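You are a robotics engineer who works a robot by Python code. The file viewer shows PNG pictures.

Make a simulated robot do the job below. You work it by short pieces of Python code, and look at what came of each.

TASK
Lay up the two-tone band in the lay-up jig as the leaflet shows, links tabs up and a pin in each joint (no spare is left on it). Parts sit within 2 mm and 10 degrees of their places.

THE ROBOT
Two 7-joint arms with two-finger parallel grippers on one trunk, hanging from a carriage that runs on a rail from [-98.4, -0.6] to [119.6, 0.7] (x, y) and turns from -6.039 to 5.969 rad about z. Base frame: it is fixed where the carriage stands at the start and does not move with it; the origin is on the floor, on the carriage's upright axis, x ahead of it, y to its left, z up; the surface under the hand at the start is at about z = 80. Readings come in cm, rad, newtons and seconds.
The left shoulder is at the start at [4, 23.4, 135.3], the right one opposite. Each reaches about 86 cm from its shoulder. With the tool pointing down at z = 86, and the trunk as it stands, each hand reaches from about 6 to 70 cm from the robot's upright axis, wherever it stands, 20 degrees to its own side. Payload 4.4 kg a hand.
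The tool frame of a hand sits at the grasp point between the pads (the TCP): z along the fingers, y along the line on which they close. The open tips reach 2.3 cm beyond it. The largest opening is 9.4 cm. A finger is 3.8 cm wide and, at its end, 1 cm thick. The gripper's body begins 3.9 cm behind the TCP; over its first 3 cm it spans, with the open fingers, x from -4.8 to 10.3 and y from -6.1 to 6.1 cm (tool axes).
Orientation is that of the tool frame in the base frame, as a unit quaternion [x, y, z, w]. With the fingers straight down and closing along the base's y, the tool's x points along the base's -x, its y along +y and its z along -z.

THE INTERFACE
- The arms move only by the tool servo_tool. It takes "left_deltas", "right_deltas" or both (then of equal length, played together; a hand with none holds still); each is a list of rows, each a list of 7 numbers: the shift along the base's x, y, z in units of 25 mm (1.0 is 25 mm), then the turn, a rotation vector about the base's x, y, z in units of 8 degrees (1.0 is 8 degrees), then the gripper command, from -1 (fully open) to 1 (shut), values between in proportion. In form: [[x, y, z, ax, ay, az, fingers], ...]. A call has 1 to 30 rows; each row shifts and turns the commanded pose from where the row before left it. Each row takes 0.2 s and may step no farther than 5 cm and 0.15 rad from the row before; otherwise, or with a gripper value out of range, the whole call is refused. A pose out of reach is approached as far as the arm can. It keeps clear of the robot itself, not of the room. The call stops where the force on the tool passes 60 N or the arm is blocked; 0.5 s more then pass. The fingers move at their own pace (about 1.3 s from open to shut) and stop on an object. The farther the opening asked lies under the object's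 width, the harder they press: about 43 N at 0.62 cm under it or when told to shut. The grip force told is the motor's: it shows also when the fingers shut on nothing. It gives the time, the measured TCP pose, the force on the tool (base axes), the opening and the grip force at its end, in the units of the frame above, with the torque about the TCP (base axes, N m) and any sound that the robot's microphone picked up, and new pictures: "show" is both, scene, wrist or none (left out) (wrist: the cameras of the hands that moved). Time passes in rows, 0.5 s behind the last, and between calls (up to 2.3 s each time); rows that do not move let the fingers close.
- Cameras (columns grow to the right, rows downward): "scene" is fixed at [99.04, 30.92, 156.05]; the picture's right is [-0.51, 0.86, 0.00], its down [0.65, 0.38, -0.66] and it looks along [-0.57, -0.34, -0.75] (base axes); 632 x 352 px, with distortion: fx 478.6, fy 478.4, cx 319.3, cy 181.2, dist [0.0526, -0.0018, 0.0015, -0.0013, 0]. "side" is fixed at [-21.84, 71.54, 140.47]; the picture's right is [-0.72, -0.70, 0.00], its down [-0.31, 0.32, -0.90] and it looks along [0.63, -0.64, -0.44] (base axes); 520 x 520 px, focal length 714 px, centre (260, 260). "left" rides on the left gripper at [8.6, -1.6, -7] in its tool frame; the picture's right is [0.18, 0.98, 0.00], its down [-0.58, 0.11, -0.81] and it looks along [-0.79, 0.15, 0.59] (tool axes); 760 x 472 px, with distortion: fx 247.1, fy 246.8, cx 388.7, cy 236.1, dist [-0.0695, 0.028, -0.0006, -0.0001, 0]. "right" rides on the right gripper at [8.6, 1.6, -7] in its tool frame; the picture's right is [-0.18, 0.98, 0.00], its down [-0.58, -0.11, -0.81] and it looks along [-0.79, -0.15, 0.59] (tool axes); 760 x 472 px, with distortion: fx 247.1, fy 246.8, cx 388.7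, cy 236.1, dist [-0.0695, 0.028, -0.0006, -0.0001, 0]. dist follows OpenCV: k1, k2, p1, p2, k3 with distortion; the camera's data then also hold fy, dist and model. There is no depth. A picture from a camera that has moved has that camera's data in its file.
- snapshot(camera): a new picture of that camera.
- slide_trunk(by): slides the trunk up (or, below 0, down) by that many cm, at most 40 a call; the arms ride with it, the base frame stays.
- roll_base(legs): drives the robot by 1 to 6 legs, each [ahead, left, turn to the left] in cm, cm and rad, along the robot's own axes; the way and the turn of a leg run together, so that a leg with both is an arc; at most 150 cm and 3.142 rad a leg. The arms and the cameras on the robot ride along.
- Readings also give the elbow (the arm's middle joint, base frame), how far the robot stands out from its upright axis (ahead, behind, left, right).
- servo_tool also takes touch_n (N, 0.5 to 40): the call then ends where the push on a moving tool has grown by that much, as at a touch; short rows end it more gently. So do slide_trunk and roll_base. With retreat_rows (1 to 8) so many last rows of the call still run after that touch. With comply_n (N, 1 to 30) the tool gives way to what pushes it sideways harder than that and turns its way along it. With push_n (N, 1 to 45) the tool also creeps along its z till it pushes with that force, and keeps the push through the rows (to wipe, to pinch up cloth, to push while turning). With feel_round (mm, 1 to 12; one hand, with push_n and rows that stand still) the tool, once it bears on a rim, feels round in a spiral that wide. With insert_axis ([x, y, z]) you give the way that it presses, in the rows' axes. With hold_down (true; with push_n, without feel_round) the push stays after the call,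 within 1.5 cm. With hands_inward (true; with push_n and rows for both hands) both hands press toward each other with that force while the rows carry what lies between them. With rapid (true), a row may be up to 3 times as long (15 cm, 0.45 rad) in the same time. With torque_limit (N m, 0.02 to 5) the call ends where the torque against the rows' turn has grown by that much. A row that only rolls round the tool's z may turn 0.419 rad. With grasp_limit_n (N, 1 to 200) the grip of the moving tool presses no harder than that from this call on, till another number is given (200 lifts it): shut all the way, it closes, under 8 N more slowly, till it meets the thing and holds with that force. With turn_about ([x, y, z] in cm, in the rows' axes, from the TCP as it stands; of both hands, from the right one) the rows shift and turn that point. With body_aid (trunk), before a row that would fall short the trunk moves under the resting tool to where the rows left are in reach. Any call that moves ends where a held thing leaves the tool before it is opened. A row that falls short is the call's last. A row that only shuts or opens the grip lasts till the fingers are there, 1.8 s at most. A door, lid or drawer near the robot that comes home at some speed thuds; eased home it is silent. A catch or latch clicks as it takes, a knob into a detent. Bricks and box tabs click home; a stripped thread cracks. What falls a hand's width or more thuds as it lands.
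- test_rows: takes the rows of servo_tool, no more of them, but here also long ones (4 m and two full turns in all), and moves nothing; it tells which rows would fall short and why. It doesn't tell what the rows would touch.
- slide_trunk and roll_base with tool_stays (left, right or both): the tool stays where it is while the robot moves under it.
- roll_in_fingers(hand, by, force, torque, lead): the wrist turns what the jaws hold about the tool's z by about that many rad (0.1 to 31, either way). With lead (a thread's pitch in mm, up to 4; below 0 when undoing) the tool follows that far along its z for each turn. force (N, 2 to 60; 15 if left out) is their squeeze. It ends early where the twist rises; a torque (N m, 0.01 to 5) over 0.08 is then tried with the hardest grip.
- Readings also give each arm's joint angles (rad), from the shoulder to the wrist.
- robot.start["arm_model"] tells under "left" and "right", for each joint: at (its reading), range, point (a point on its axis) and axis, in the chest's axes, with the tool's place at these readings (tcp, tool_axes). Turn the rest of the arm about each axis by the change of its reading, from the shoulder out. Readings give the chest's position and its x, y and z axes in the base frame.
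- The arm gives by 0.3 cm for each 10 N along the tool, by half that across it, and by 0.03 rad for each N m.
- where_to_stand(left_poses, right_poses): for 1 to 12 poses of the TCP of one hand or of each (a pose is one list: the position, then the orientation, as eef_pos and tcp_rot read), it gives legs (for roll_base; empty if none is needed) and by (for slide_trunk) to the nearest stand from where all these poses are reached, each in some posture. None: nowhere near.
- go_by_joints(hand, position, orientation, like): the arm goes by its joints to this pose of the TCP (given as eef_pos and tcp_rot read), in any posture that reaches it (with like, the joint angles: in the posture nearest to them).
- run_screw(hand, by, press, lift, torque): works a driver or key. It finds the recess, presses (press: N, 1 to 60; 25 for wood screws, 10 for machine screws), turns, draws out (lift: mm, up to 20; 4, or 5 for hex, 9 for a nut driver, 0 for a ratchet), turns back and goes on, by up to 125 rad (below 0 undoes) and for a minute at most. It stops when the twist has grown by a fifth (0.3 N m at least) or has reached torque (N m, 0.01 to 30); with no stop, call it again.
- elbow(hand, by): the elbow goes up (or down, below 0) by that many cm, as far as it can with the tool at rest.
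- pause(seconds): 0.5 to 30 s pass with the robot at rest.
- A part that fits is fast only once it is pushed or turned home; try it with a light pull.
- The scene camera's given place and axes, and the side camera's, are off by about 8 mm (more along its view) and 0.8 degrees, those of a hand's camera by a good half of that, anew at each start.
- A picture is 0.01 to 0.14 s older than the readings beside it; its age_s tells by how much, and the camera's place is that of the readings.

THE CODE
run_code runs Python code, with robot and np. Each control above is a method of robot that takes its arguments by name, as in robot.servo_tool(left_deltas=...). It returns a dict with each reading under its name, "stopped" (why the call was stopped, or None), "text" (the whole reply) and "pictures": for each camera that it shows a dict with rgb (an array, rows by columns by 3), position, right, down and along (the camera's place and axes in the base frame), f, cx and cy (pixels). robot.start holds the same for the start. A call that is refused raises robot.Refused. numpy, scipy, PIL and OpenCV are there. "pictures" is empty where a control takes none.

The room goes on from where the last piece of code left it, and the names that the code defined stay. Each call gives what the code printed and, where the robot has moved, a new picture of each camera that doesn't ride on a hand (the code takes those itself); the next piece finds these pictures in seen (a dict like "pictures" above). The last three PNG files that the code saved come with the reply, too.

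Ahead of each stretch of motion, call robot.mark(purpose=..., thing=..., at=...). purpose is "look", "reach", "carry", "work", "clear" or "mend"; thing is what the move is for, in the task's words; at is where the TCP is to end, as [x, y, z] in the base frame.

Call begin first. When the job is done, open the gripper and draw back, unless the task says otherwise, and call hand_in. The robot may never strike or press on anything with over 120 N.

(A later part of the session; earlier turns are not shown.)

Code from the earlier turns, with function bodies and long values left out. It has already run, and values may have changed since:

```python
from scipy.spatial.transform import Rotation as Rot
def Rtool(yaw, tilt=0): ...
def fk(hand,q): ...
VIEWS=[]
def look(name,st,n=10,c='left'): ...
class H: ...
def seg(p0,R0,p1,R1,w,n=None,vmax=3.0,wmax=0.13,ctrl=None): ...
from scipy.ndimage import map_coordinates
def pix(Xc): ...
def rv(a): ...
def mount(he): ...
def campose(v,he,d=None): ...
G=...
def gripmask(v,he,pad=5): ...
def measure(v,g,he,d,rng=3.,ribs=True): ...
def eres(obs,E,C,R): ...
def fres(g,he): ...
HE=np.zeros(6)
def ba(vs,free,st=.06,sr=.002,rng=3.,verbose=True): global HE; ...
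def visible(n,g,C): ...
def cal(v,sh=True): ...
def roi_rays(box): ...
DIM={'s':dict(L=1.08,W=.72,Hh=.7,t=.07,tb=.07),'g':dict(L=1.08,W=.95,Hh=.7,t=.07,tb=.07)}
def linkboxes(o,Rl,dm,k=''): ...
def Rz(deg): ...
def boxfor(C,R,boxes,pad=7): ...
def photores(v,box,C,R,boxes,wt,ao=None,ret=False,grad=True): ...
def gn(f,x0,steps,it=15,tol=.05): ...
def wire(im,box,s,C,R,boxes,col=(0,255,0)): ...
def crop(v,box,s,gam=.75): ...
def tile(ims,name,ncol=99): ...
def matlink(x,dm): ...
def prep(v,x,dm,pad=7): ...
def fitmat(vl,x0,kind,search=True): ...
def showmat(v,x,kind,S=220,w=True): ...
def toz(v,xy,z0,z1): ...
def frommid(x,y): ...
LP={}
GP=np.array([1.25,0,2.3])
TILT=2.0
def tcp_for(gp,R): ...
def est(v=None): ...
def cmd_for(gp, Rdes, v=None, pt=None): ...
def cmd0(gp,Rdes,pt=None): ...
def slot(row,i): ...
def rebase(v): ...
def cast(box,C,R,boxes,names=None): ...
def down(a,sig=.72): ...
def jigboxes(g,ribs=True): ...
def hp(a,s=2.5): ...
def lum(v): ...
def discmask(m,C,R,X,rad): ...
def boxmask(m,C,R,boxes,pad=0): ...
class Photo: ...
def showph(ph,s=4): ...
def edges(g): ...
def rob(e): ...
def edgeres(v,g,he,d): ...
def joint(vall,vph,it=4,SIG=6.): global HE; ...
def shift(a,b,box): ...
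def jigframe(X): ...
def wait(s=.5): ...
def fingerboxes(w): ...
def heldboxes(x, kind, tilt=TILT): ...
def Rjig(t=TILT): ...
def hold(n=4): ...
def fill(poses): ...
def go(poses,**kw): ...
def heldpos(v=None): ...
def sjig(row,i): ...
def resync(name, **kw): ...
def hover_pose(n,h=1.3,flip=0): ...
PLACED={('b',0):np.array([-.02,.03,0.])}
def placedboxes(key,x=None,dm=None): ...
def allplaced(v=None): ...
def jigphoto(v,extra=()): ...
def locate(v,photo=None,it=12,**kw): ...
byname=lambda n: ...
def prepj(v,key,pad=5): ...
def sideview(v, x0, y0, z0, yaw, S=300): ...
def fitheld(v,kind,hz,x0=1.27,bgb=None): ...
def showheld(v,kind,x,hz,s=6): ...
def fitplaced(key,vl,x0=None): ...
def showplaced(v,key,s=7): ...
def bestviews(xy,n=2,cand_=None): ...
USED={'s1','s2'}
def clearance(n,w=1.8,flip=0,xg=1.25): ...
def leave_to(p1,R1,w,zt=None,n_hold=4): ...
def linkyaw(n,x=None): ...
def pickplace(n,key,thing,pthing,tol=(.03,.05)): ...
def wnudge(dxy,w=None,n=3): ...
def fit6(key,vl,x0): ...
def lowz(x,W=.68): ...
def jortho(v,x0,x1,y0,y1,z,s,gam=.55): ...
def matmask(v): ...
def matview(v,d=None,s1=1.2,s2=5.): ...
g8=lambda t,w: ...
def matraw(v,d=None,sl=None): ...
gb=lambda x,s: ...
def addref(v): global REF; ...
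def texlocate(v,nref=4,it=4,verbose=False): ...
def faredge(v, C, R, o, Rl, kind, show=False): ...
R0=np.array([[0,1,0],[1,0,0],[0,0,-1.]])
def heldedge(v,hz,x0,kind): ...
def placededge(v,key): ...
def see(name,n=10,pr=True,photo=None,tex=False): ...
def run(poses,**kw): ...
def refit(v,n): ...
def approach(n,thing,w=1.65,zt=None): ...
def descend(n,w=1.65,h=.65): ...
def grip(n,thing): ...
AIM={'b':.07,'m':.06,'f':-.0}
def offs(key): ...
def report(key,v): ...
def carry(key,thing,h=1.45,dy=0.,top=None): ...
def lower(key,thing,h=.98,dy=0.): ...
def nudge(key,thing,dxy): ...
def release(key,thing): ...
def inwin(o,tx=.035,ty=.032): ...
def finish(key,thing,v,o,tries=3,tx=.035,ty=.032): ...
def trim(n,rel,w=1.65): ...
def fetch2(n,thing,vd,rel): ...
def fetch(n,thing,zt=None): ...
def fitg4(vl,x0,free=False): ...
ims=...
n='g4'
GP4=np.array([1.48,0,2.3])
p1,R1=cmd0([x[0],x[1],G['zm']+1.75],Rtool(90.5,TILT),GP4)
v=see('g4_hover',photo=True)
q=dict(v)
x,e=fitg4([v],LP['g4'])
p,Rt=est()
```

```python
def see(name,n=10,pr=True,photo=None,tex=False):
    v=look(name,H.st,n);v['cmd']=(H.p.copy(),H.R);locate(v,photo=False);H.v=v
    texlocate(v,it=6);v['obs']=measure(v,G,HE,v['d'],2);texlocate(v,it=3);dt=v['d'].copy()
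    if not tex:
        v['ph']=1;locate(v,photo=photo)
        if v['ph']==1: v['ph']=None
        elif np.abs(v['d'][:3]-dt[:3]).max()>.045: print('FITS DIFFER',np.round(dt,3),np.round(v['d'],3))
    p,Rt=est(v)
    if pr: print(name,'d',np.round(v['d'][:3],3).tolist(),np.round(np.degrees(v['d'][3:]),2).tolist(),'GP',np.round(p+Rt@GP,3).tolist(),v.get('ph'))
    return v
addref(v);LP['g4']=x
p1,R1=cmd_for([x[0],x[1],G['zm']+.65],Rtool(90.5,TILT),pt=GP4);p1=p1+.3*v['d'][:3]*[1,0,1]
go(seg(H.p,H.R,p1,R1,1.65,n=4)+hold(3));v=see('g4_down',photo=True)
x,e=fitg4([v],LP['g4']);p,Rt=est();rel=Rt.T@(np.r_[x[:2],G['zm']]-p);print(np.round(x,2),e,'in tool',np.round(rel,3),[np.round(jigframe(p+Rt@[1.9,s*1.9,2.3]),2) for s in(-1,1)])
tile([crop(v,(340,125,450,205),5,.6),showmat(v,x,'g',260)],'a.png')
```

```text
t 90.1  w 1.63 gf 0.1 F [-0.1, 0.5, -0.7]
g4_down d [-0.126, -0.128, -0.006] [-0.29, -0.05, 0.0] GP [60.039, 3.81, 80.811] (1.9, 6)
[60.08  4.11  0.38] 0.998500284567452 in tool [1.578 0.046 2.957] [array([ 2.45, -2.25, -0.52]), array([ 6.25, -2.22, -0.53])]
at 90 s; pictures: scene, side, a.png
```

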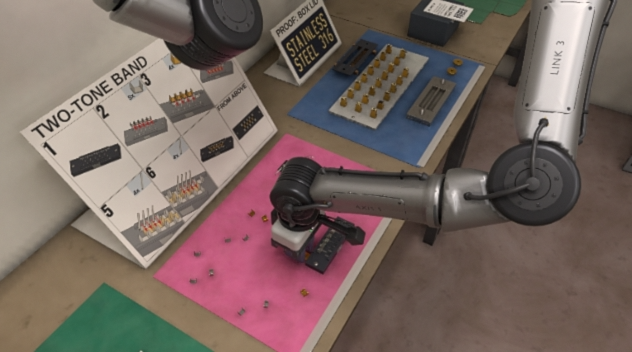

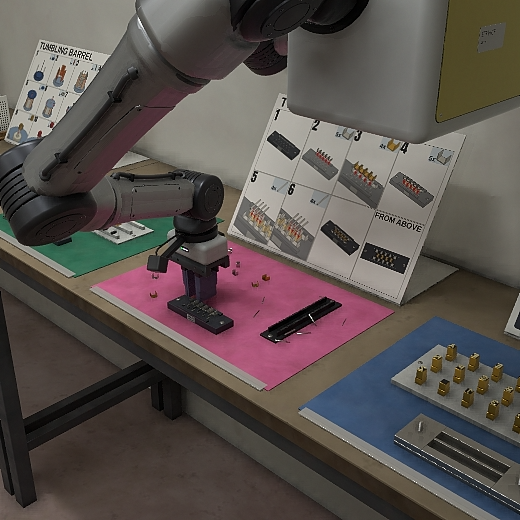

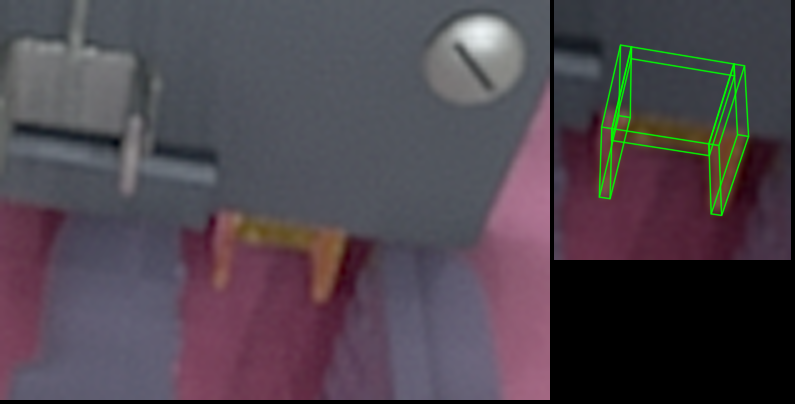

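```python
LP['g4']=x
def carry(key,thing,h=1.45,dy=0.,rise=.5,top=None):
    p1,R1=cmd0(slot(*key)+[0,AIM[key[0]]+dy,h-H.hz],Rjig(),H.held);p1=p1-DJ
    robot.mark(purpose='carry',thing=thing,at=[float(a) for a in p1+[0,0,.97-h]])
    zt=p1[2]+1.6 if top is None else top;up=H.p+[0,0,rise]
    first=[(H.p+[0,0,rise*s],H.R,0.) for s in([.3,1] if rise<1 else [.1,.45,1])]
    go(first+seg(up,H.R,p1,R1,0.,vmax=2.4,ctrl=[np.r_[up[:2],zt+1],np.r_[p1[:2],zt]])+hold(4))
    v=see('%s%d_hover'%key,pr=False);print('d',np.round(v['d'][:3],2));return v,report(key,v)
DJ=np.array([-.05,-.04,.01])
def lower(key,thing,h=.97,dy=0.,guard=False):
    dl=-offs(key)+[0,dy,h-H.hz];p1=H.p+dl+.4*(H.v['d'][:3]-DJ)
    robot.mark(purpose='carry',thing=thing,at=[float(a) for a in p1])
    ps=seg(H.p,H.R,p1,H.R,0.,n=4,ctrl=[np.r_[p1[:2],H.p[2]-.1]])+hold(5)
    r=go(ps,**(dict(touch_n=2.5) if guard else {}))
    if r['stopped']: wait(.6);H.p=np.array([p1[0],p1[1],H.st['left_eef_pos'][2]+.05])
    v=see('%s%d_low'%key,pr=False);print('d',np.round(v['d'][:3],2))
    if r['stopped']: H.p=H.p+[0,0,v['d'][2]];v['cmd']=(H.p.copy(),H.R)
    return v,report(key,v)
def nudge(key,thing,dl):
    p1=H.p+np.r_[dl,0][:3];robot.mark(purpose='carry',thing=thing,at=[float(a) for a in p1])
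    go([(p1,H.R,0.)]+hold(5));v=see('%s%d_adj'%key,pr=False);print('asked',np.round(dl,3),'d',np.round(v['d'][:3],2));return v,report(key,v)
v,xs=grip('g4','first gold link');ims=showheld(v,'g',xs,H.hz,4)
if .95<H.st['left_width']<1.1:
    USED.add('g4');H.held[0]=1.56;key=('m',0);th='gold link 1, middle row';AIM['m']=.07
    v,o=carry(key,th,h=1.75,dy=.08,rise=1.5)
    x,e=fitheld(v,'g',H.hz,1.56,jigboxes(G)+allplaced());print('held fit',x,e);ims+=showheld(v,'g',x,H.hz,4)+[crop(v,(330,115,470,215),4,.6)]
tile(ims,'a.png')
```

```text
t 91.3  w 0.96 gf 20.3 F [0.0, 0.7, -0.6]
g4_shut d [-0.138, -0.124, -0.008] [-0.11, -0.04, -0.04] GP [60.027, 3.822, 80.813] None
hz 0.672 held fit [ 1.57  -0.021] edge (np.float64(1.519), 0.6)
 t 94.0  w 0.96 gf 20.1 F [-0.2, -0.8, 0.8]
d [-0.1   0.03  0.15]
m0_hover tips 1.902 link - aim [-0.055  0.141  1.219] edge (np.float64(1.763), 0.0) yaw -0.07 (1.4, 6)
held fit [ 1.60153943 -0.0123459 ] 2.14700831887301
at 94 s; pictures: scene, side, a.png
```

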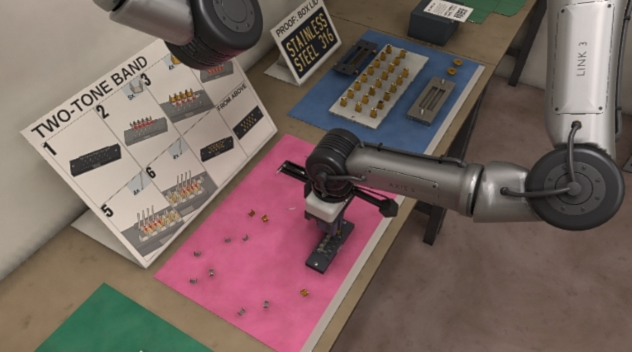

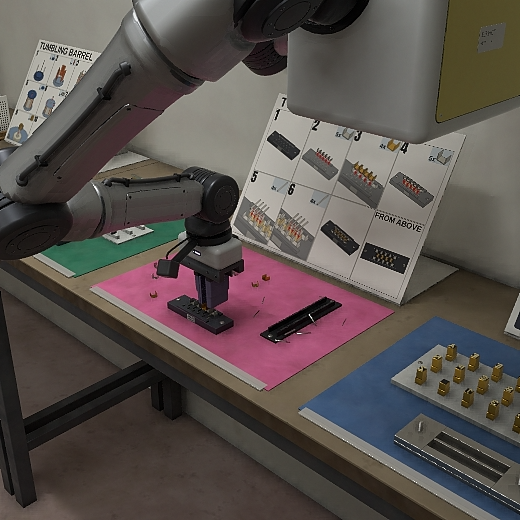

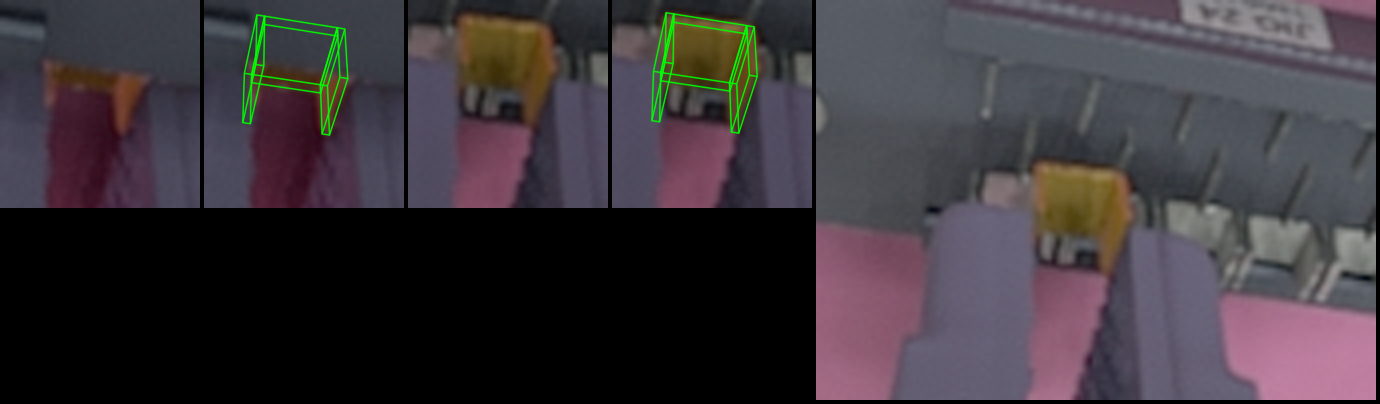

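```python
def faredge(v,C,R,o,Rl,kind,both=False):
    W=DIM[kind]['W'];ys=np.arange(-W/2-.25,W/2+.4,.01);xs=np.linspace(-.22,.12,9)
    X=o+np.array([[x,y,.15] for y in ys for x in xs])@Rl.T;uv=pix((X-C)@R.T);f=v['fl'].astype(np.float32)
    ch=lum(v) if kind=='s' else f[...,1]-f[...,2]
    Y=map_coordinates(ch,uv.T[::-1],order=3).reshape(len(ys),-1).mean(1)
    def peak(g,k):
        i=np.argmax(g*k);a=max(i-5,0);c=np.polyfit(ys[a:i+6],g[a:i+6],2);return round(float(-c[1]/2/c[0]),3),round(float(g[i]),1)
    g=np.gradient(Y);r=peak(g,ys<-W/2+.16)
    return (r,peak(-g,ys>W/2-.16)) if both else r
t_,R_=mount(HE);Rl=rv([0,np.radians(TILT),0])@R0
for n_ in['g4_down','g4_shut','m0_hover']: print(n_,faredge(byname(n_),t_,R_,np.array([1.55,0,2.3+H.hz]),Rl,'g',True))
H.held[0]=1.545
v,o=lower(key,th,dy=.05,guard=True);print(faredge(v,t_,R_,np.array([1.55,0,2.3+H.hz]),Rl,'g',True))
tile([crop(v,(330,115,470,215),5,.6)],'a.png')
```

```text
g4_down ((-0.396, 1.9), (0.536, 0.0))
g4_shut ((-0.411, 1.3), (0.403, 0.1))
m0_hover ((-0.394, 1.1), (0.598, 2.3))
 t 95.6 stopped in row 6 (left hand): the force on the tool changed by as much as was asked; the commanded pose now lies on the row's line, as far along as the tool got w 0.95 gf 19.9 F [0.5, 0.6, -0.6]
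d [-0.06 -0.05  0.1 ]
m0_low tips 0.95 link - aim [ 0.021 -0.002  0.268] edge (np.float64(1.582), 1.0) yaw -0.1 (1.4, 3)
((-0.408, 1.0), (0.582, 2.4))
at 96 s; pictures: scene, side, a.png
```

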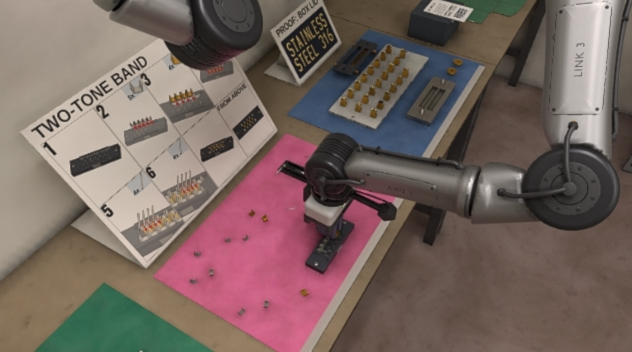

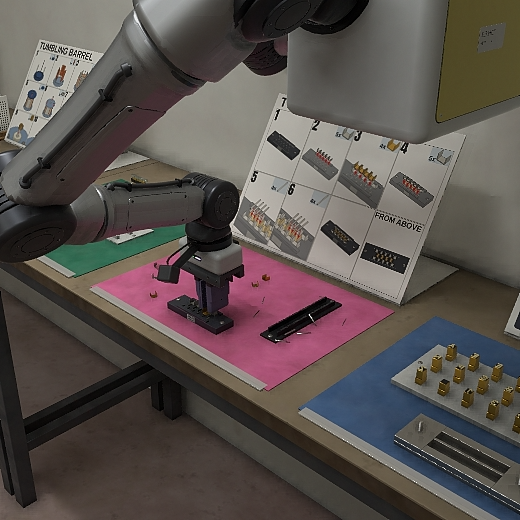

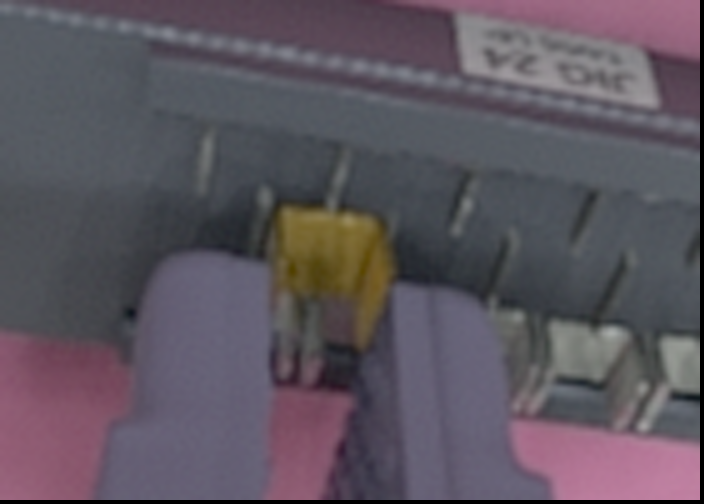

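```python
v=release(key,th);tile(showplaced(v,key,6),'a.png')
```

```text
t 97.2  w 1.66 gf 0.0 F [0.1, 0.1, -1.1]
hand at opening [ 0.024 -0.003  0.266] placed ('m', 0) (array([-0.008, -0.048,  0.604]), np.float64(2.31)) edge (0.123, 1.5)
at 97 s; pictures: scene, side, a.png
```

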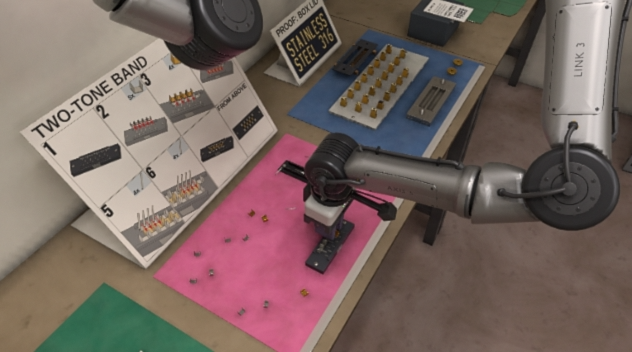

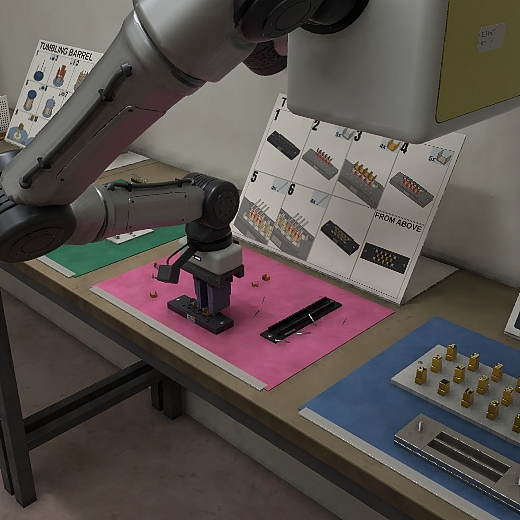

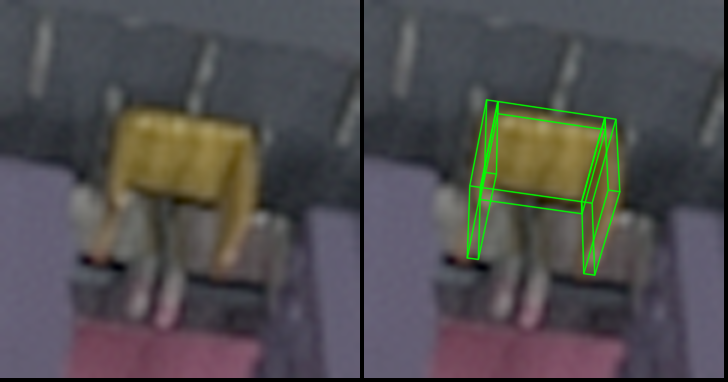

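```python
v=H.v;PLACED[key]=np.array([0,.1,0,.1,12,0]);f=fit6(key,[v],None)
for a in(0,8,16):
    g=lambda x:f(np.array([x[0],x[1],x[2],lowz(x[3:],.88),x[3],x[4]]))
    x,e=gn(g,[0,.1,0,a+.5,0.1],[.01,.01,1,1.5,1.5],20);print(np.round(x,3),round(e,3))
PLACED[key]=np.array([x[0],x[1],x[2],lowz(x[3:],.88),x[3],x[4]])
C,R=campose(v,HE,v['d']);print(np.round(jigframe(C),2),faredge(v,C,R,slot(*key),rv([0,0,G['jpsi']]),'g',True))
tile([jortho(byname('m0_low'),-2.9,-.7,-1.6,1.3,0,170),jortho(v,-2.9,-.7,-1.6,1.3,0,170)]+showplaced(v,key,7)[1:],'a.png')
```

```text
[-0.049  0.126 -0.137 10.818  0.768] 1.868
[-0.051  0.124 -0.145 10.617  0.814] 1.866
[-0.089  0.146 -2.062 18.747  4.326] 2.105
[-3.42  7.71  9.66] ((-0.317, 1.5), (0.428, 2.7))
at 97 s; pictures: a.png
```

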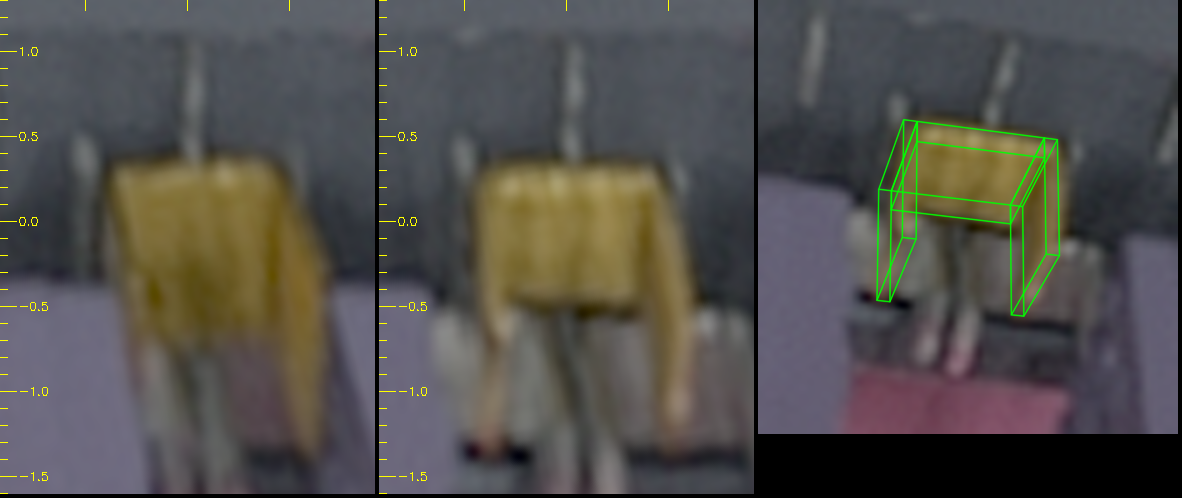

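```python
robot.mark(purpose='mend',thing='gold link 1, caught on a rib',at=[float(a) for a in H.p+[0,-.08,0]])
go([(None,None,0.)],grasp_limit_n=4);v=see('m0_regrip',pr=False);g0=jigframe(est()[0]+est()[1]@GP);print(np.round(g0,3),np.round(v['d'][:3],2))
ims=[jortho(v,-2.9,-.7,-1.6,1.3,0,130)]
if .85<H.st['left_width']<1.1:
    go([(H.p+[0,-.075,0],H.R,0.)]+hold(5));v=see('m0_back',pr=False);g1=jigframe(est()[0]+est()[1]@GP);print('moved',np.round(g1-g0,3),np.round(v['d'][:3],2));ims.append(jortho(v,-2.9,-.7,-1.6,1.3,0,130))
tile(ims,'a.png')
```

```text
t 98.6  w 1.02 gf 8.9 F [-0.3, 0.1, 0.5]
[-1.789 -0.202  0.948] [-0.07 -0.05 -0.  ]
 t 99.9  w 1.03 gf 6.8 F [-0.4, 0.8, 0.1]
moved [ 0.001 -0.001 -0.001] [-0.07  0.02 -0.  ]
at 100 s; pictures: scene, side, a.png
```

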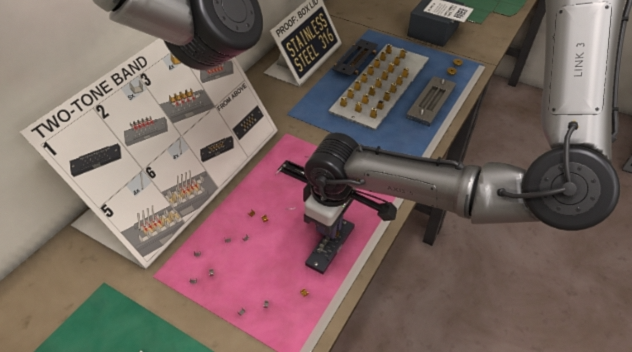

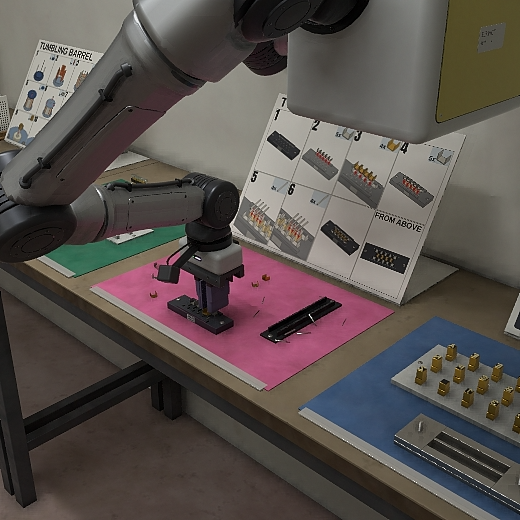

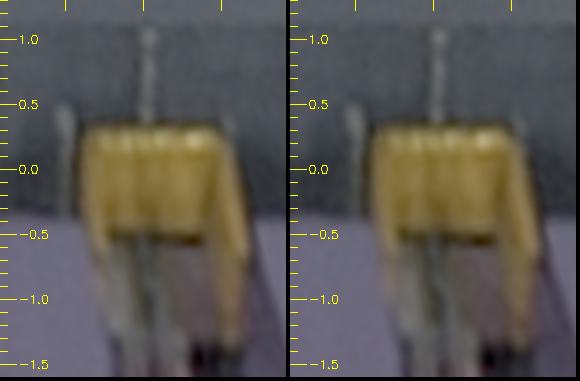

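```python
go([(H.p+[0,-.03,0],H.R,0.)]+hold(4));v=see('m0_back',pr=False);g1=jigframe(est()[0]+est()[1]@GP);print('moved',np.round(g1-g0,3),np.round(v['d'][:3],2),v['q']-VIEWS[-2]['q'])
tile([jortho(v,-2.9,-.7,-1.6,1.3,0,130)],'a.png')
```

```text
t 101.0  w 1.03 gf 7.4 F [-0.3, -0.1, -0.1]
moved [ 0.006 -0.072 -0.005] [-0.06 -0.02 -0.01] [ 0.    -0.002  0.    -0.002  0.     0.     0.   ]
at 101 s; pictures: scene, side, a.png
```

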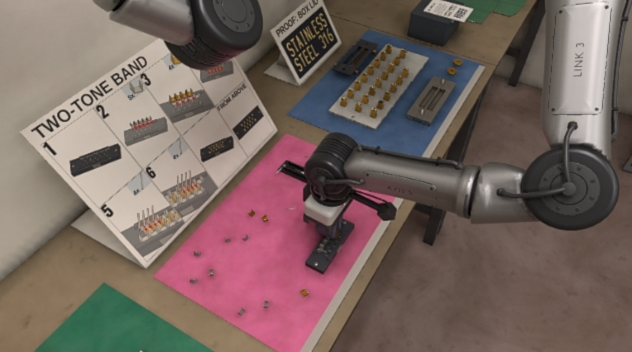

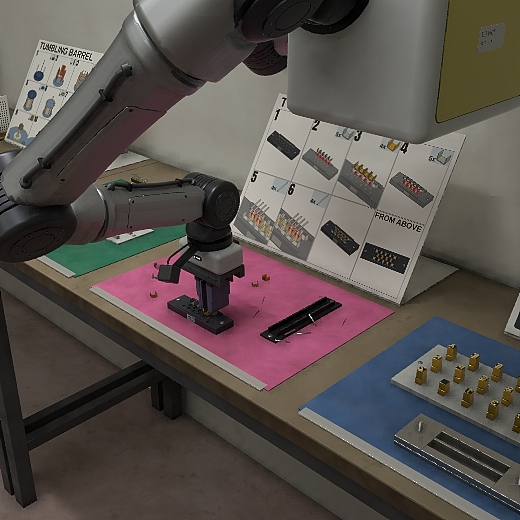

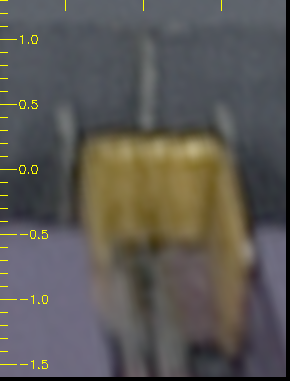

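```python
def edges2(v,key):
    C,R=campose(v,HE,v['d']);return faredge(v,C,R,slot(*key),rv([0,0,G['jpsi']]),'g' if key[0]=='m' else 's',True)
AIM['m']=.045
v=release(key,th);print(edges2(v,key));tile([jortho(v,-3.6,.6,-2.1,1.3,0,110)],'a.png')
```

```text
t 102.3  w 1.78 gf 0.1 F [-0.3, 0.1, 0.3]
hand at opening [ 0.025 -0.043  0.258] placed ('m', 0) (array([-0.032,  0.094,  1.578]), np.float64(2.38)) edge (0.026, 1.1)
((-0.414, 1.1), (0.541, 2.2))
at 102 s; pictures: scene, side, a.png
```

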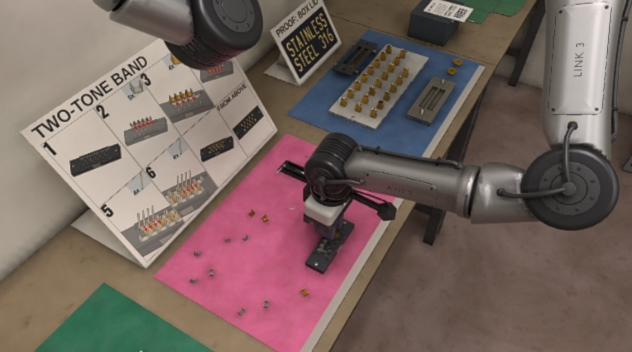

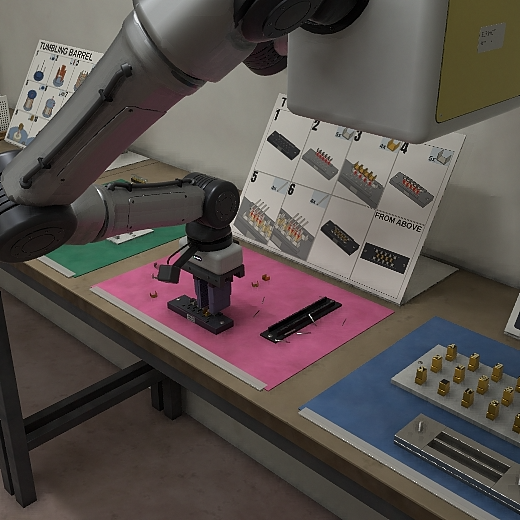

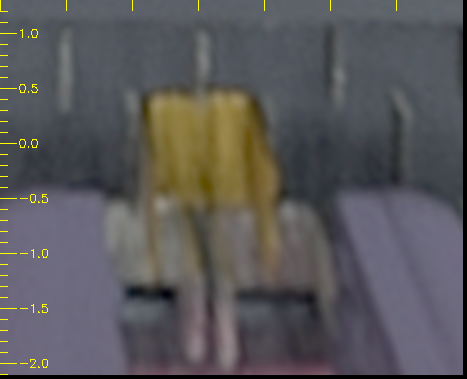

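```python
PLACED[('m',0)]=np.array([-.03,.05,.5]);AIM['m']=.04
def gedges(v):
    t_,R_=mount(HE);Rl=rv([0,np.radians(TILT),0])@R0;x0=H.held[0];a,b=faredge(v,t_,R_,np.array([x0,0,2.3+H.hz]),Rl,'g',True)
    return round(x0+a[0]+.44,3),a[1],round(x0+b[0]-.55,3),b[1]
ok,ims=fetch('g1','second gold link')
if ok:
    print(gedges(H.v));key=('m',1);th='gold link 2, middle row'
    v,o=carry(key,th,h=1.75,dy=.08);print(gedges(v));ims.append(crop(v,(340,125,460,215),3,.6))
tile(ims,'a.png')
```

```text
t 106.6  w 1.96 gf 0.0 F [-0.4, 0.3, 0.5]
g1_hover d [-0.124, -0.15, 0.009] [-0.16, 0.02, -0.09] GP [66.235, 7.595, 81.548] None
link [66.4   7.78 69.63] 1.89 in tool [1.208 0.237 3.71 ]
 t 107.9  w 1.65 gf 0.0 F [0.0, 0.4, -0.1]
g1_down d [0.03, -0.068, -0.003] [-0.21, 0.07, 0.13] GP [66.494, 7.779, 80.783] None
link [66.39  7.77 68.94] 1.45 in tool [ 1.361 -0.046  2.939]
 t 109.3  w 0.96 gf 22.2 F [0.8, -0.1, 0.4]
g1_shut d [0.015, -0.078, -0.013] [-0.21, 0.06, 0.11] GP [66.479, 7.769, 80.774] None
hz 0.633 held fit [ 1.296 -0.004] edge (np.float64(1.308), 1.2)
(np.float64(1.307), 1.2, np.float64(1.306), 2.3)
 t 113.4  w 0.96 gf 22.3 F [0.9, -0.4, 0.0]
d [-0.04 -0.06  0.01]
m1_hover tips 1.751 link - aim [0.009 0.053 1.117] edge (np.float64(1.338), 1.2) yaw -0.15 (1.33, 2)
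(np.float64(1.338), 1.2, np.float64(1.347), 2.1)
at 113 s; pictures: scene, side, a.png
```

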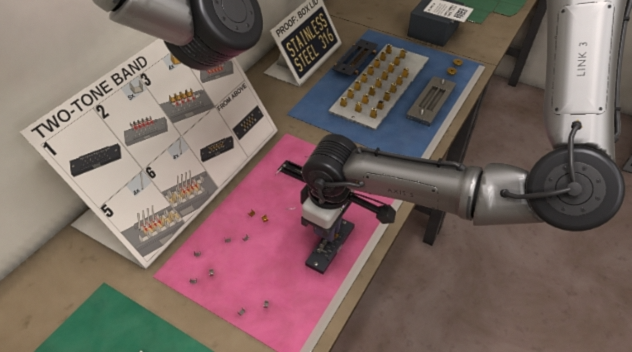

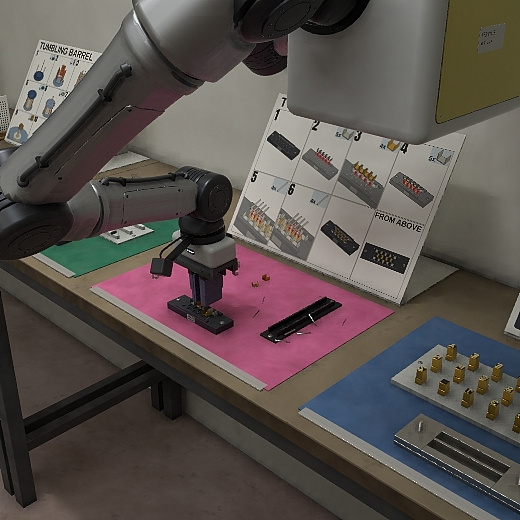

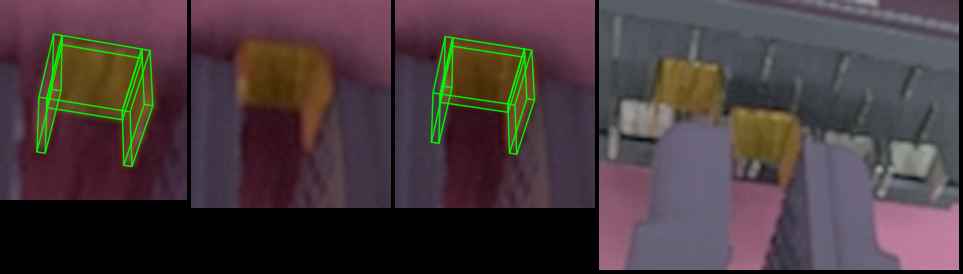

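```python
def goldoff(key,v):
    g=gedges(v);H.held[0]=(g[0]+g[2])/2;o=offs(key);print('   gold edges',g,'link - aim',np.round(o,3));return o
def step(o,gain=1.):
    return -gain*o[:2]
def gfinish(key,th,v,tries=4):
    o=goldoff(key,v)
    for k in range(tries):
        if inwin(o,.04,.033): break
        v,_=nudge(key,th,step(o));o=goldoff(key,v)
    if inwin(o,.04,.033):
        v=release(key,th);print(edges2(v,key))
    else: print('NOT RELEASED')
    x0=sjig(*key)[0];return [jortho(v,x0-2,x0+2,-2.1,1.3,0,90)]
H.held[0]=1.33
v,o=lower(key,th,h=1.0,dy=.025,guard=True);tile(gfinish(key,th,v),'a.png')
```

```text
t 115.4  w 0.96 gf 21.8 F [0.0, -0.1, 0.9]
d [ 0.01 -0.08  0.  ]
m1_low tips 0.995 link - aim [ 0.049 -0.002  0.36 ] edge (np.float64(1.331), 1.0) yaw -0.16 (1.34, 2)
   gold edges (np.float64(1.331), 1.0, np.float64(1.343), 2.0) link - aim [0.049 0.005 0.359]
 t 116.7  w 0.96 gf 21.6 F [-0.3, -0.1, 0.5]
asked [-0.049 -0.005] d [-0.03 -0.12  0.  ]
m1_adj tips 0.991 link - aim [-0.036 -0.046  0.355] edge (np.float64(1.334), 0.9) yaw -0.16 (1.22, 2)
   gold edges (np.float64(1.334), 0.9, np.float64(1.348), 2.0) link - aim [-0.036 -0.042  0.355]
 t 118.0  w 0.96 gf 21.7 F [-0.4, -0.4, -0.2]
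asked [0.036 0.042] d [-0.03 -0.03  0.  ]
m1_adj tips 0.994 link - aim [0.003 0.098 0.358] edge (np.float64(1.339), 1.0) yaw -0.15 (1.27, 3)
   gold edges (np.float64(1.339), 1.0, np.float64(1.34), 1.9) link - aim [0.003 0.096 0.358]
 t 119.3  w 0.96 gf 21.6 F [0.8, 0.4, -0.4]
asked [-0.003 -0.096] d [-0.06 -0.07 -0.  ]
m1_adj tips 0.986 link - aim [-0.033 -0.049  0.35 ] edge (np.float64(1.338), 0.8) yaw -0.15 (1.24, 4)
   gold edges (np.float64(1.338), 0.8, np.float64(1.348), 2.0) link - aim [-0.033 -0.046  0.349]
 t 120.6  w 0.96 gf 21.0 F [0.3, 0.4, -0.5]
asked [0.033 0.046] d [-0.   -0.06  0.09]
m1_adj tips 1.085 link - aim [0.057 0.01  0.449] edge (np.float64(1.338), 0.9) yaw -0.14 (1.25, 3)
   gold edges (np.float64(1.338), 0.9, np.float64(1.349), 2.1) link - aim [0.057 0.01  0.449]
NOT RELEASED
at 121 s; pictures: scene, side, a.png
```

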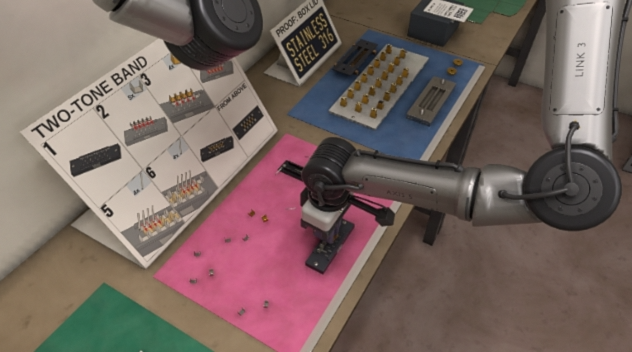

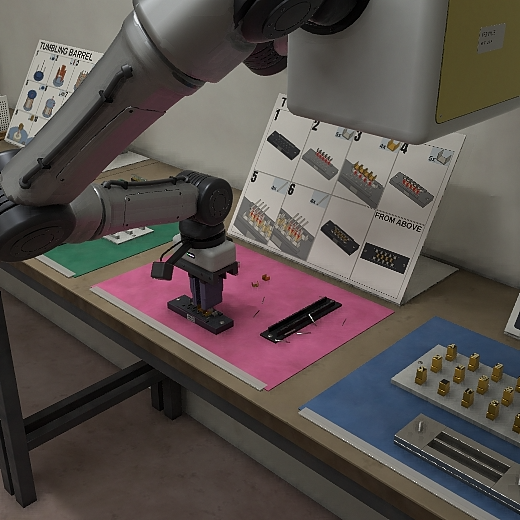

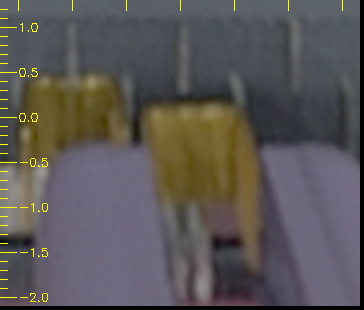

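```python
def jac(q,pt):
    a,b,_=fk('left',q);x0=a+b@pt;J=[]
    for e in np.eye(7)*1e-4:
        a2,b2,_=fk('left',q+e);J.append(np.r_[(a2+b2@pt-x0)/1e-4,Rot.from_matrix(b2@b.T).as_rotvec()/1e-4])
    return np.array(J).T
vv=[v for v in VIEWS if v['name'] in('m1_low','m1_adj')]
J=jac(vv[0]['q'],H.held);print(np.round(J,2))
for v in vv:
    p,Rt=est(v);p0,R0_=est(vv[0])
    print('cmd',np.round(v['cmd'][0]-vv[0]['cmd'][0],3),'true',np.round(p+Rt@H.held-p0-R0_@H.held,3),np.round(Rot.from_matrix(Rt@R0_.T).as_rotvec()*1e3,1),'dq',np.round((v['q']-vv[0]['q'])*1e3).astype(int),'J dq',np.round((J@(v['q']-vv[0]['q']))[:3],3),v['q'],v['chest'])
Q=np.array([v['q'] for v in VIEWS if 'cmd' in v])
for j in range(7):
    u=np.unique(Q[:,j]);ds=np.arange(.0012,.0035,2e-7);s=np.abs(np.exp(2j*np.pi*u[None]/ds[:,None]).mean(1));k=s.argmax();print(j,len(u),round(ds[k],7),round(s[k],2),round(2*np.pi/ds[k],1))
```

```text
[[ 53.55  11.54  34.55 -22.02 -18.79   1.95  -1.34]
 [ -0.    58.9  -14.11 -24.34  -1.9  -19.07  -0.01]
 [ 29.13 -12.16  23.2   22.39   0.    -0.55   0.  ]
 [  0.     0.73  -0.62  -0.75  -0.1   -0.99   0.  ]
 [ -1.     0.    -0.44   0.06   0.97  -0.1    0.04]
 [ -0.     0.69   0.65  -0.66   0.2    0.01   1.  ]]
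cmd [0. 0. 0.] true [ 0. -0.  0.] [0. 0. 0.] dq [0 0 0 0 0 0 0] J dq [0. 0. 0.] [ 0.759  0.457 -1.641  1.81   0.752 -1.325 -0.099] [ 21.88   0.22 135.26]
cmd [-0.049 -0.005  0.   ] true [-0.084 -0.052 -0.004] [-0.4  0.2 -0.1] dq [-2 -1 -1  0 -2 -1  1] J dq [-0.119 -0.022 -0.069] [ 0.757  0.456 -1.642  1.81   0.75  -1.326 -0.098] [ 21.88   0.22 135.26]
cmd [-0.013  0.037  0.   ] true [-0.046  0.089 -0.001] [-0.5 -0.3  0.2] dq [ 0  2 -1  2 -2  0  0] J dq [-0.018  0.087 -0.003] [ 0.759  0.459 -1.642  1.812  0.75  -1.325 -0.099] [ 21.88   0.22 135.26]
cmd [-0.015 -0.059  0.   ] true [-0.082 -0.057 -0.01 ] [-2.  -0.4  0.2] dq [-2 -1 -1  0 -2 -1  1] J dq [-0.119 -0.022 -0.069] [ 0.757  0.456 -1.642  1.81   0.75  -1.326 -0.098] [ 21.88   0.22 135.26]
cmd [ 0.018 -0.013  0.   ] true [ 0.009 -0.001  0.09 ] [-0.7 -0.2  0.3] dq [ 0  0  0  2  0 -1  1] J dq [-0.047 -0.03   0.045] [ 0.759  0.457 -1.641  1.812  0.752 -1.326 -0.098] [ 21.88   0.22 135.26]
0 31 0.002343 0.51 2681.7
1 34 0.0023432 0.51 2681.5
2 30 0.0023564 0.62 2666.4
3 38 0.0023416 0.46 2683.3
4 34 0.001745 0.54 3600.7
5 26 0.0023438 0.57 2680.8
6 34 0.0023418 0.44 2683.1
at 121 s; pictures: none, as the robot has not moved
```

```python
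vv=[v for v in VIEWS if v.get('ph') and 'cmd' in v and v['name'][0] in'bm' and v['name'] not in('mid','b0_hover','b0_hover2')]
TP=np.array([est(v)[0] for v in vv]);CM=np.array([v['cmd'][0] for v in vv]);TR=[Rot.from_matrix(est(v)[1]) for v in vv]
grp=np.array([v['name'][:2] if v['name'][1]!='_' else 'b2' for v in vv])
def score(th,sp):
    U=(TP@rv([0,0,th]))[:,:2]/sp;z=np.exp(2j*np.pi*U);return sum(np.abs(z[grp==g].sum(0)).sum() for g in set(grp))/2/len(vv)
best=max((score(np.radians(t),sp),t,sp) for t in np.arange(0,90,.5) for sp in np.arange(.08,.125,.002));print(best)
th=np.radians(best[1]);Rq=rv([0,0,th])
for v,p,c,r_ in zip(vv,TP,CM,TR):
    print('%-10s'%v['name'],'true',np.round((p-TP[-1])@Rq*10,2),'cmd',np.round((c-CM[-1])@Rq*10,2),'rot',np.round(np.degrees((r_*TR[-1].inv()).as_rotvec())@Rq,2),'cmdrot',np.round(np.degrees((v['cmd'][1]*vv[-1]['cmd'][1].inv()).as_rotvec())@Rq,2))
```

```text
(np.float64(0.6581636554642584), np.float64(29.0), np.float64(0.11800000000000004))
b0_hover3  true [-20.69   2.56   3.75] cmd [-21.21   1.33   4.14] rot [-0.02 -0.19  0.18] cmdrot [0.   0.   0.06]
b0_low     true [-21.06   0.3   -3.43] cmd [-21.1    0.05  -2.93] rot [ 0.46 -0.24  0.13] cmdrot [ 0.29 -0.09  0.08]
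b0_low2    true [-20.93   1.75  -4.79] cmd [-20.89   1.14  -3.88] rot [ 0.37 -0.1   0.13] cmdrot [ 0.29 -0.09  0.08]
b0_low3    true [-20.61   1.53  -4.81] cmd [-20.89   1.14  -3.88] rot [ 0.44 -0.2   0.19] cmdrot [ 0.29 -0.09  0.08]
b0_touch   true [-20.43   1.43  -7.11] cmd [-21.26   1.2   -6.08] rot [ 0.42 -0.22  0.18] cmdrot [ 0.29 -0.09  0.08]
b0_open    true [-20.51   1.52  -7.07] cmd [-21.26   1.2   -6.08] rot [ 0.41 -0.21  0.2 ] cmdrot [ 0.29 -0.09  0.08]
b1_hover   true [-9.44 -3.82  3.11] cmd [-10.08  -4.58   4.06] rot [-0.03 -0.25  0.08] cmdrot [ 0. -0.  0.]
b1_touch   true [-9.86 -4.16 -2.1 ] cmd [-10.21  -4.71  -1.15] rot [-0.04 -0.24  0.09] cmdrot [ 0. -0.  0.]
b1_rel     true [-9.85 -4.17 -2.11] cmd [-10.21  -4.71  -0.75] rot [-0.07 -0.23  0.08] cmdrot [ 0. -0.  0.]
b1_open    true [-9.87 -4.15 -2.08] cmd [-10.21  -4.71  -0.75] rot [-0.05 -0.22  0.08] cmdrot [ 0. -0.  0.]
b2_hover   true [ 0.32 -8.39  3.09] cmd [ 0.73 -9.87  4.04] rot [ 0.03 -0.32 -0.06] cmdrot [-0. -0.  0.]
b2_touch   true [ 1.24 -9.63 -1.58] cmd [  1.18 -11.06  -0.63] rot [ 0.04 -0.33 -0.06] cmdrot [-0. -0.  0.]
b2_adj     true [  1.52 -10.11  -1.45] cmd [  0.83 -10.98  -0.63] rot [ 0.15 -0.36 -0.06] cmdrot [-0. -0.  0.]
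b2_adj     true [  0.37 -10.45  -1.18] cmd [  0.17 -10.62  -0.73] rot [ 0.03 -0.31 -0.06] cmdrot [-0. -0.  0.]
b2_adj     true [  0.78 -10.1   -1.08] cmd [ 0.53 -9.88 -0.76] rot [-0.03 -0.31 -0.08] cmdrot [ 0.26 -0.13  0.  ]
b2_open    true [ 0.66 -9.95 -1.22] cmd [ 0.53 -9.88 -0.76] rot [ 0.33 -0.29 -0.05] cmdrot [ 0.26 -0.13  0.  ]
m_down     true [ 0.75 -9.75 -2.3 ] cmd [ 0.53 -9.88 -1.36] rot [ 0.46 -0.33 -0.05] cmdrot [ 0.26 -0.13  0.  ]
m_up       true [ 0.8  -9.72 -1.39] cmd [ 0.53 -9.88 -0.86] rot [ 0.38 -0.31 -0.04] cmdrot [ 0.26 -0.13  0.  ]
m_shut     true [ 0.64 -9.57 -1.77] cmd [ 0.53 -9.88 -0.86] rot [ 0.33 -0.27 -0.05] cmdrot [ 0.26 -0.13  0.  ]
m_fwd      true [ 1.67 -8.42 -0.78] cmd [ 1.2  -8.88 -0.66] rot [ 0.36 -0.3  -0.05] cmdrot [ 0.26 -0.13  0.  ]
b2_open    true [ 1.55 -8.55 -0.84] cmd [ 1.2  -8.88 -0.66] rot [ 0.37 -0.29 -0.05] cmdrot [ 0.26 -0.13  0.  ]
b3_hover   true [ 10.91 -15.46   4.09] cmd [ 11.01 -16.11   4.56] rot [ 0.1  -0.04 -0.01] cmdrot [ 0. -0.  0.]
b3_low     true [ 10.96 -15.66  -0.73] cmd [ 11.27 -16.13  -0.35] rot [ 0.1  -0.04 -0.04] cmdrot [ 0. -0.  0.]
b3_open    true [ 10.97 -15.64  -0.76] cmd [ 11.27 -16.13  -0.35] rot [ 0.08 -0.04 -0.03] cmdrot [ 0. -0.  0.]
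b4_hover   true [ 20.51 -22.17   3.04] cmd [ 21.35 -22.23   4.58] rot [ 0.11 -0.42  0.02] cmdrot [ 0. -0.  0.]
b4_low     true [ 21.48 -22.02  -0.25] cmd [ 21.79 -21.97   0.15] rot [ 0.1  -0.43  0.01] cmdrot [ 0. -0.  0.]
b4_adj     true [ 21.52 -21.97  -0.26] cmd [ 21.84 -21.66   0.14] rot [ 0.05 -0.4   0.  ] cmdrot [ 0.11 -0.02  0.  ]
b4_adj     true [ 21.5  -21.97  -0.27] cmd [ 21.88 -21.37   0.13] rot [ 0.06 -0.4   0.01] cmdrot [ 0.21 -0.03 -0.  ]
b4_open    true [ 21.46 -21.05  -0.23] cmd [ 21.88 -21.37   0.13] rot [ 0.1  -0.43  0.02] cmdrot [ 0.21 -0.03 -0.  ]
m0_hover   true [-11.79   5.81   8.15] cmd [-11.36   4.51   7.56] rot [ 0.05 -0.05  0.07] cmdrot [ 0. -0.  0.]
m0_low     true [-11.75   4.33  -1.36] cmd [-11.31   3.92  -0.41] rot [ 0.03 -0.05  0.04] cmdrot [ 0. -0.  0.]
m0_open    true [-11.74   4.31  -1.38] cmd [-11.31   3.92  -0.41] rot [ 0.03 -0.06  0.05] cmdrot [ 0. -0.  0.]
m0_regrip  true [-11.82   4.37  -1.38] cmd [-11.31   3.92  -0.41] rot [ 0.01 -0.04  0.06] cmdrot [ 0. -0.  0.]
m0_back    true [-11.81   4.35  -1.39] cmd [-11.68   3.27  -0.41] rot [ 0.02 -0.04  0.06] cmdrot [ 0. -0.  0.]
m0_back    true [-12.11   3.71  -1.43] cmd [-11.82   3.    -0.41] rot [ 0.02 -0.04  0.07] cmdrot [ 0. -0.  0.]
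m0_open    true [-12.01   3.74  -1.45] cmd [-11.82   3.    -0.41] rot [ 0.01 -0.03  0.07] cmdrot [ 0. -0.  0.]
m1_hover   true [-0.06  0.92  6.66] cmd [0.23 0.68 7.47] rot [ 0.   -0.02 -0.01] cmdrot [0. 0. 0.]
m1_low     true [-0.08  0.04 -0.9 ] cmd [-0.1  0.2  0. ] rot [ 0.04 -0.01 -0.02] cmdrot [0. 0. 0.]
m1_adj     true [-1.06 -0.   -0.94] cmd [-0.54  0.39  0.  ] rot [ 0.03  0.01 -0.02] cmdrot [0. 0. 0.]
m1_adj     true [-0.05  1.05 -0.91] cmd [-0.02  0.59  0.  ] rot [ 0.   -0.01 -0.01] cmdrot [0. 0. 0.]
m1_adj     true [-1.05 -0.01 -0.98] cmd [-0.52 -0.24  0.  ] rot [-0.07  0.03 -0.01] cmdrot [0. 0. 0.]
m1_adj     true [0. 0. 0.] cmd [0. 0. 0.] rot [0. 0. 0.] cmdrot [0. 0. 0.]
at 121 s; pictures: none, as the robot has not moved
```

```python
RQ=rv([0,0,np.radians(30.5)])
def tweak(key,thing,dxy,shift=(0,0,0)):
    lev=H.held[2]-.05;Q=Rot.from_rotvec([dxy[1]/lev,-dxy[0]/lev,0]);p1=H.p+np.array(shift,float)
    robot.mark(purpose='carry',thing=thing,at=[float(a) for a in p1])
    go([(p1,Q*H.R,0.)]+hold(4));v=see('%s%d_adj'%key,pr=False);print('lean',np.round(np.degrees(Q.as_rotvec()),2),'d',np.round(v['d'][:3],2));return v,report(key,v)
v,_=tweak(key,th,[-.053,-.008],RQ@[.015,0,-.05]);o=goldoff(key,v)
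if inwin(o,.035,.033): v=release(key,th);print(edges2(v,key))
tile([jortho(v,-3.6,1.6,-2.1,1.3,0,90)],'a.png')
```

```text
t 121.7  w 0.96 gf 22.2 F [0.0, 0.0, 0.3]
lean [-0.16  1.05  0.  ] d [ 0.03 -0.07  0.05]
m1_adj tips 0.986 link - aim [0.045 0.005 0.35 ] edge (np.float64(1.336), 0.9) yaw -0.11 (1.28, 2)
   gold edges (np.float64(1.336), 0.9, np.float64(1.342), 2.0) link - aim [0.045 0.    0.35 ]
at 122 s; pictures: scene, side, a.png
```

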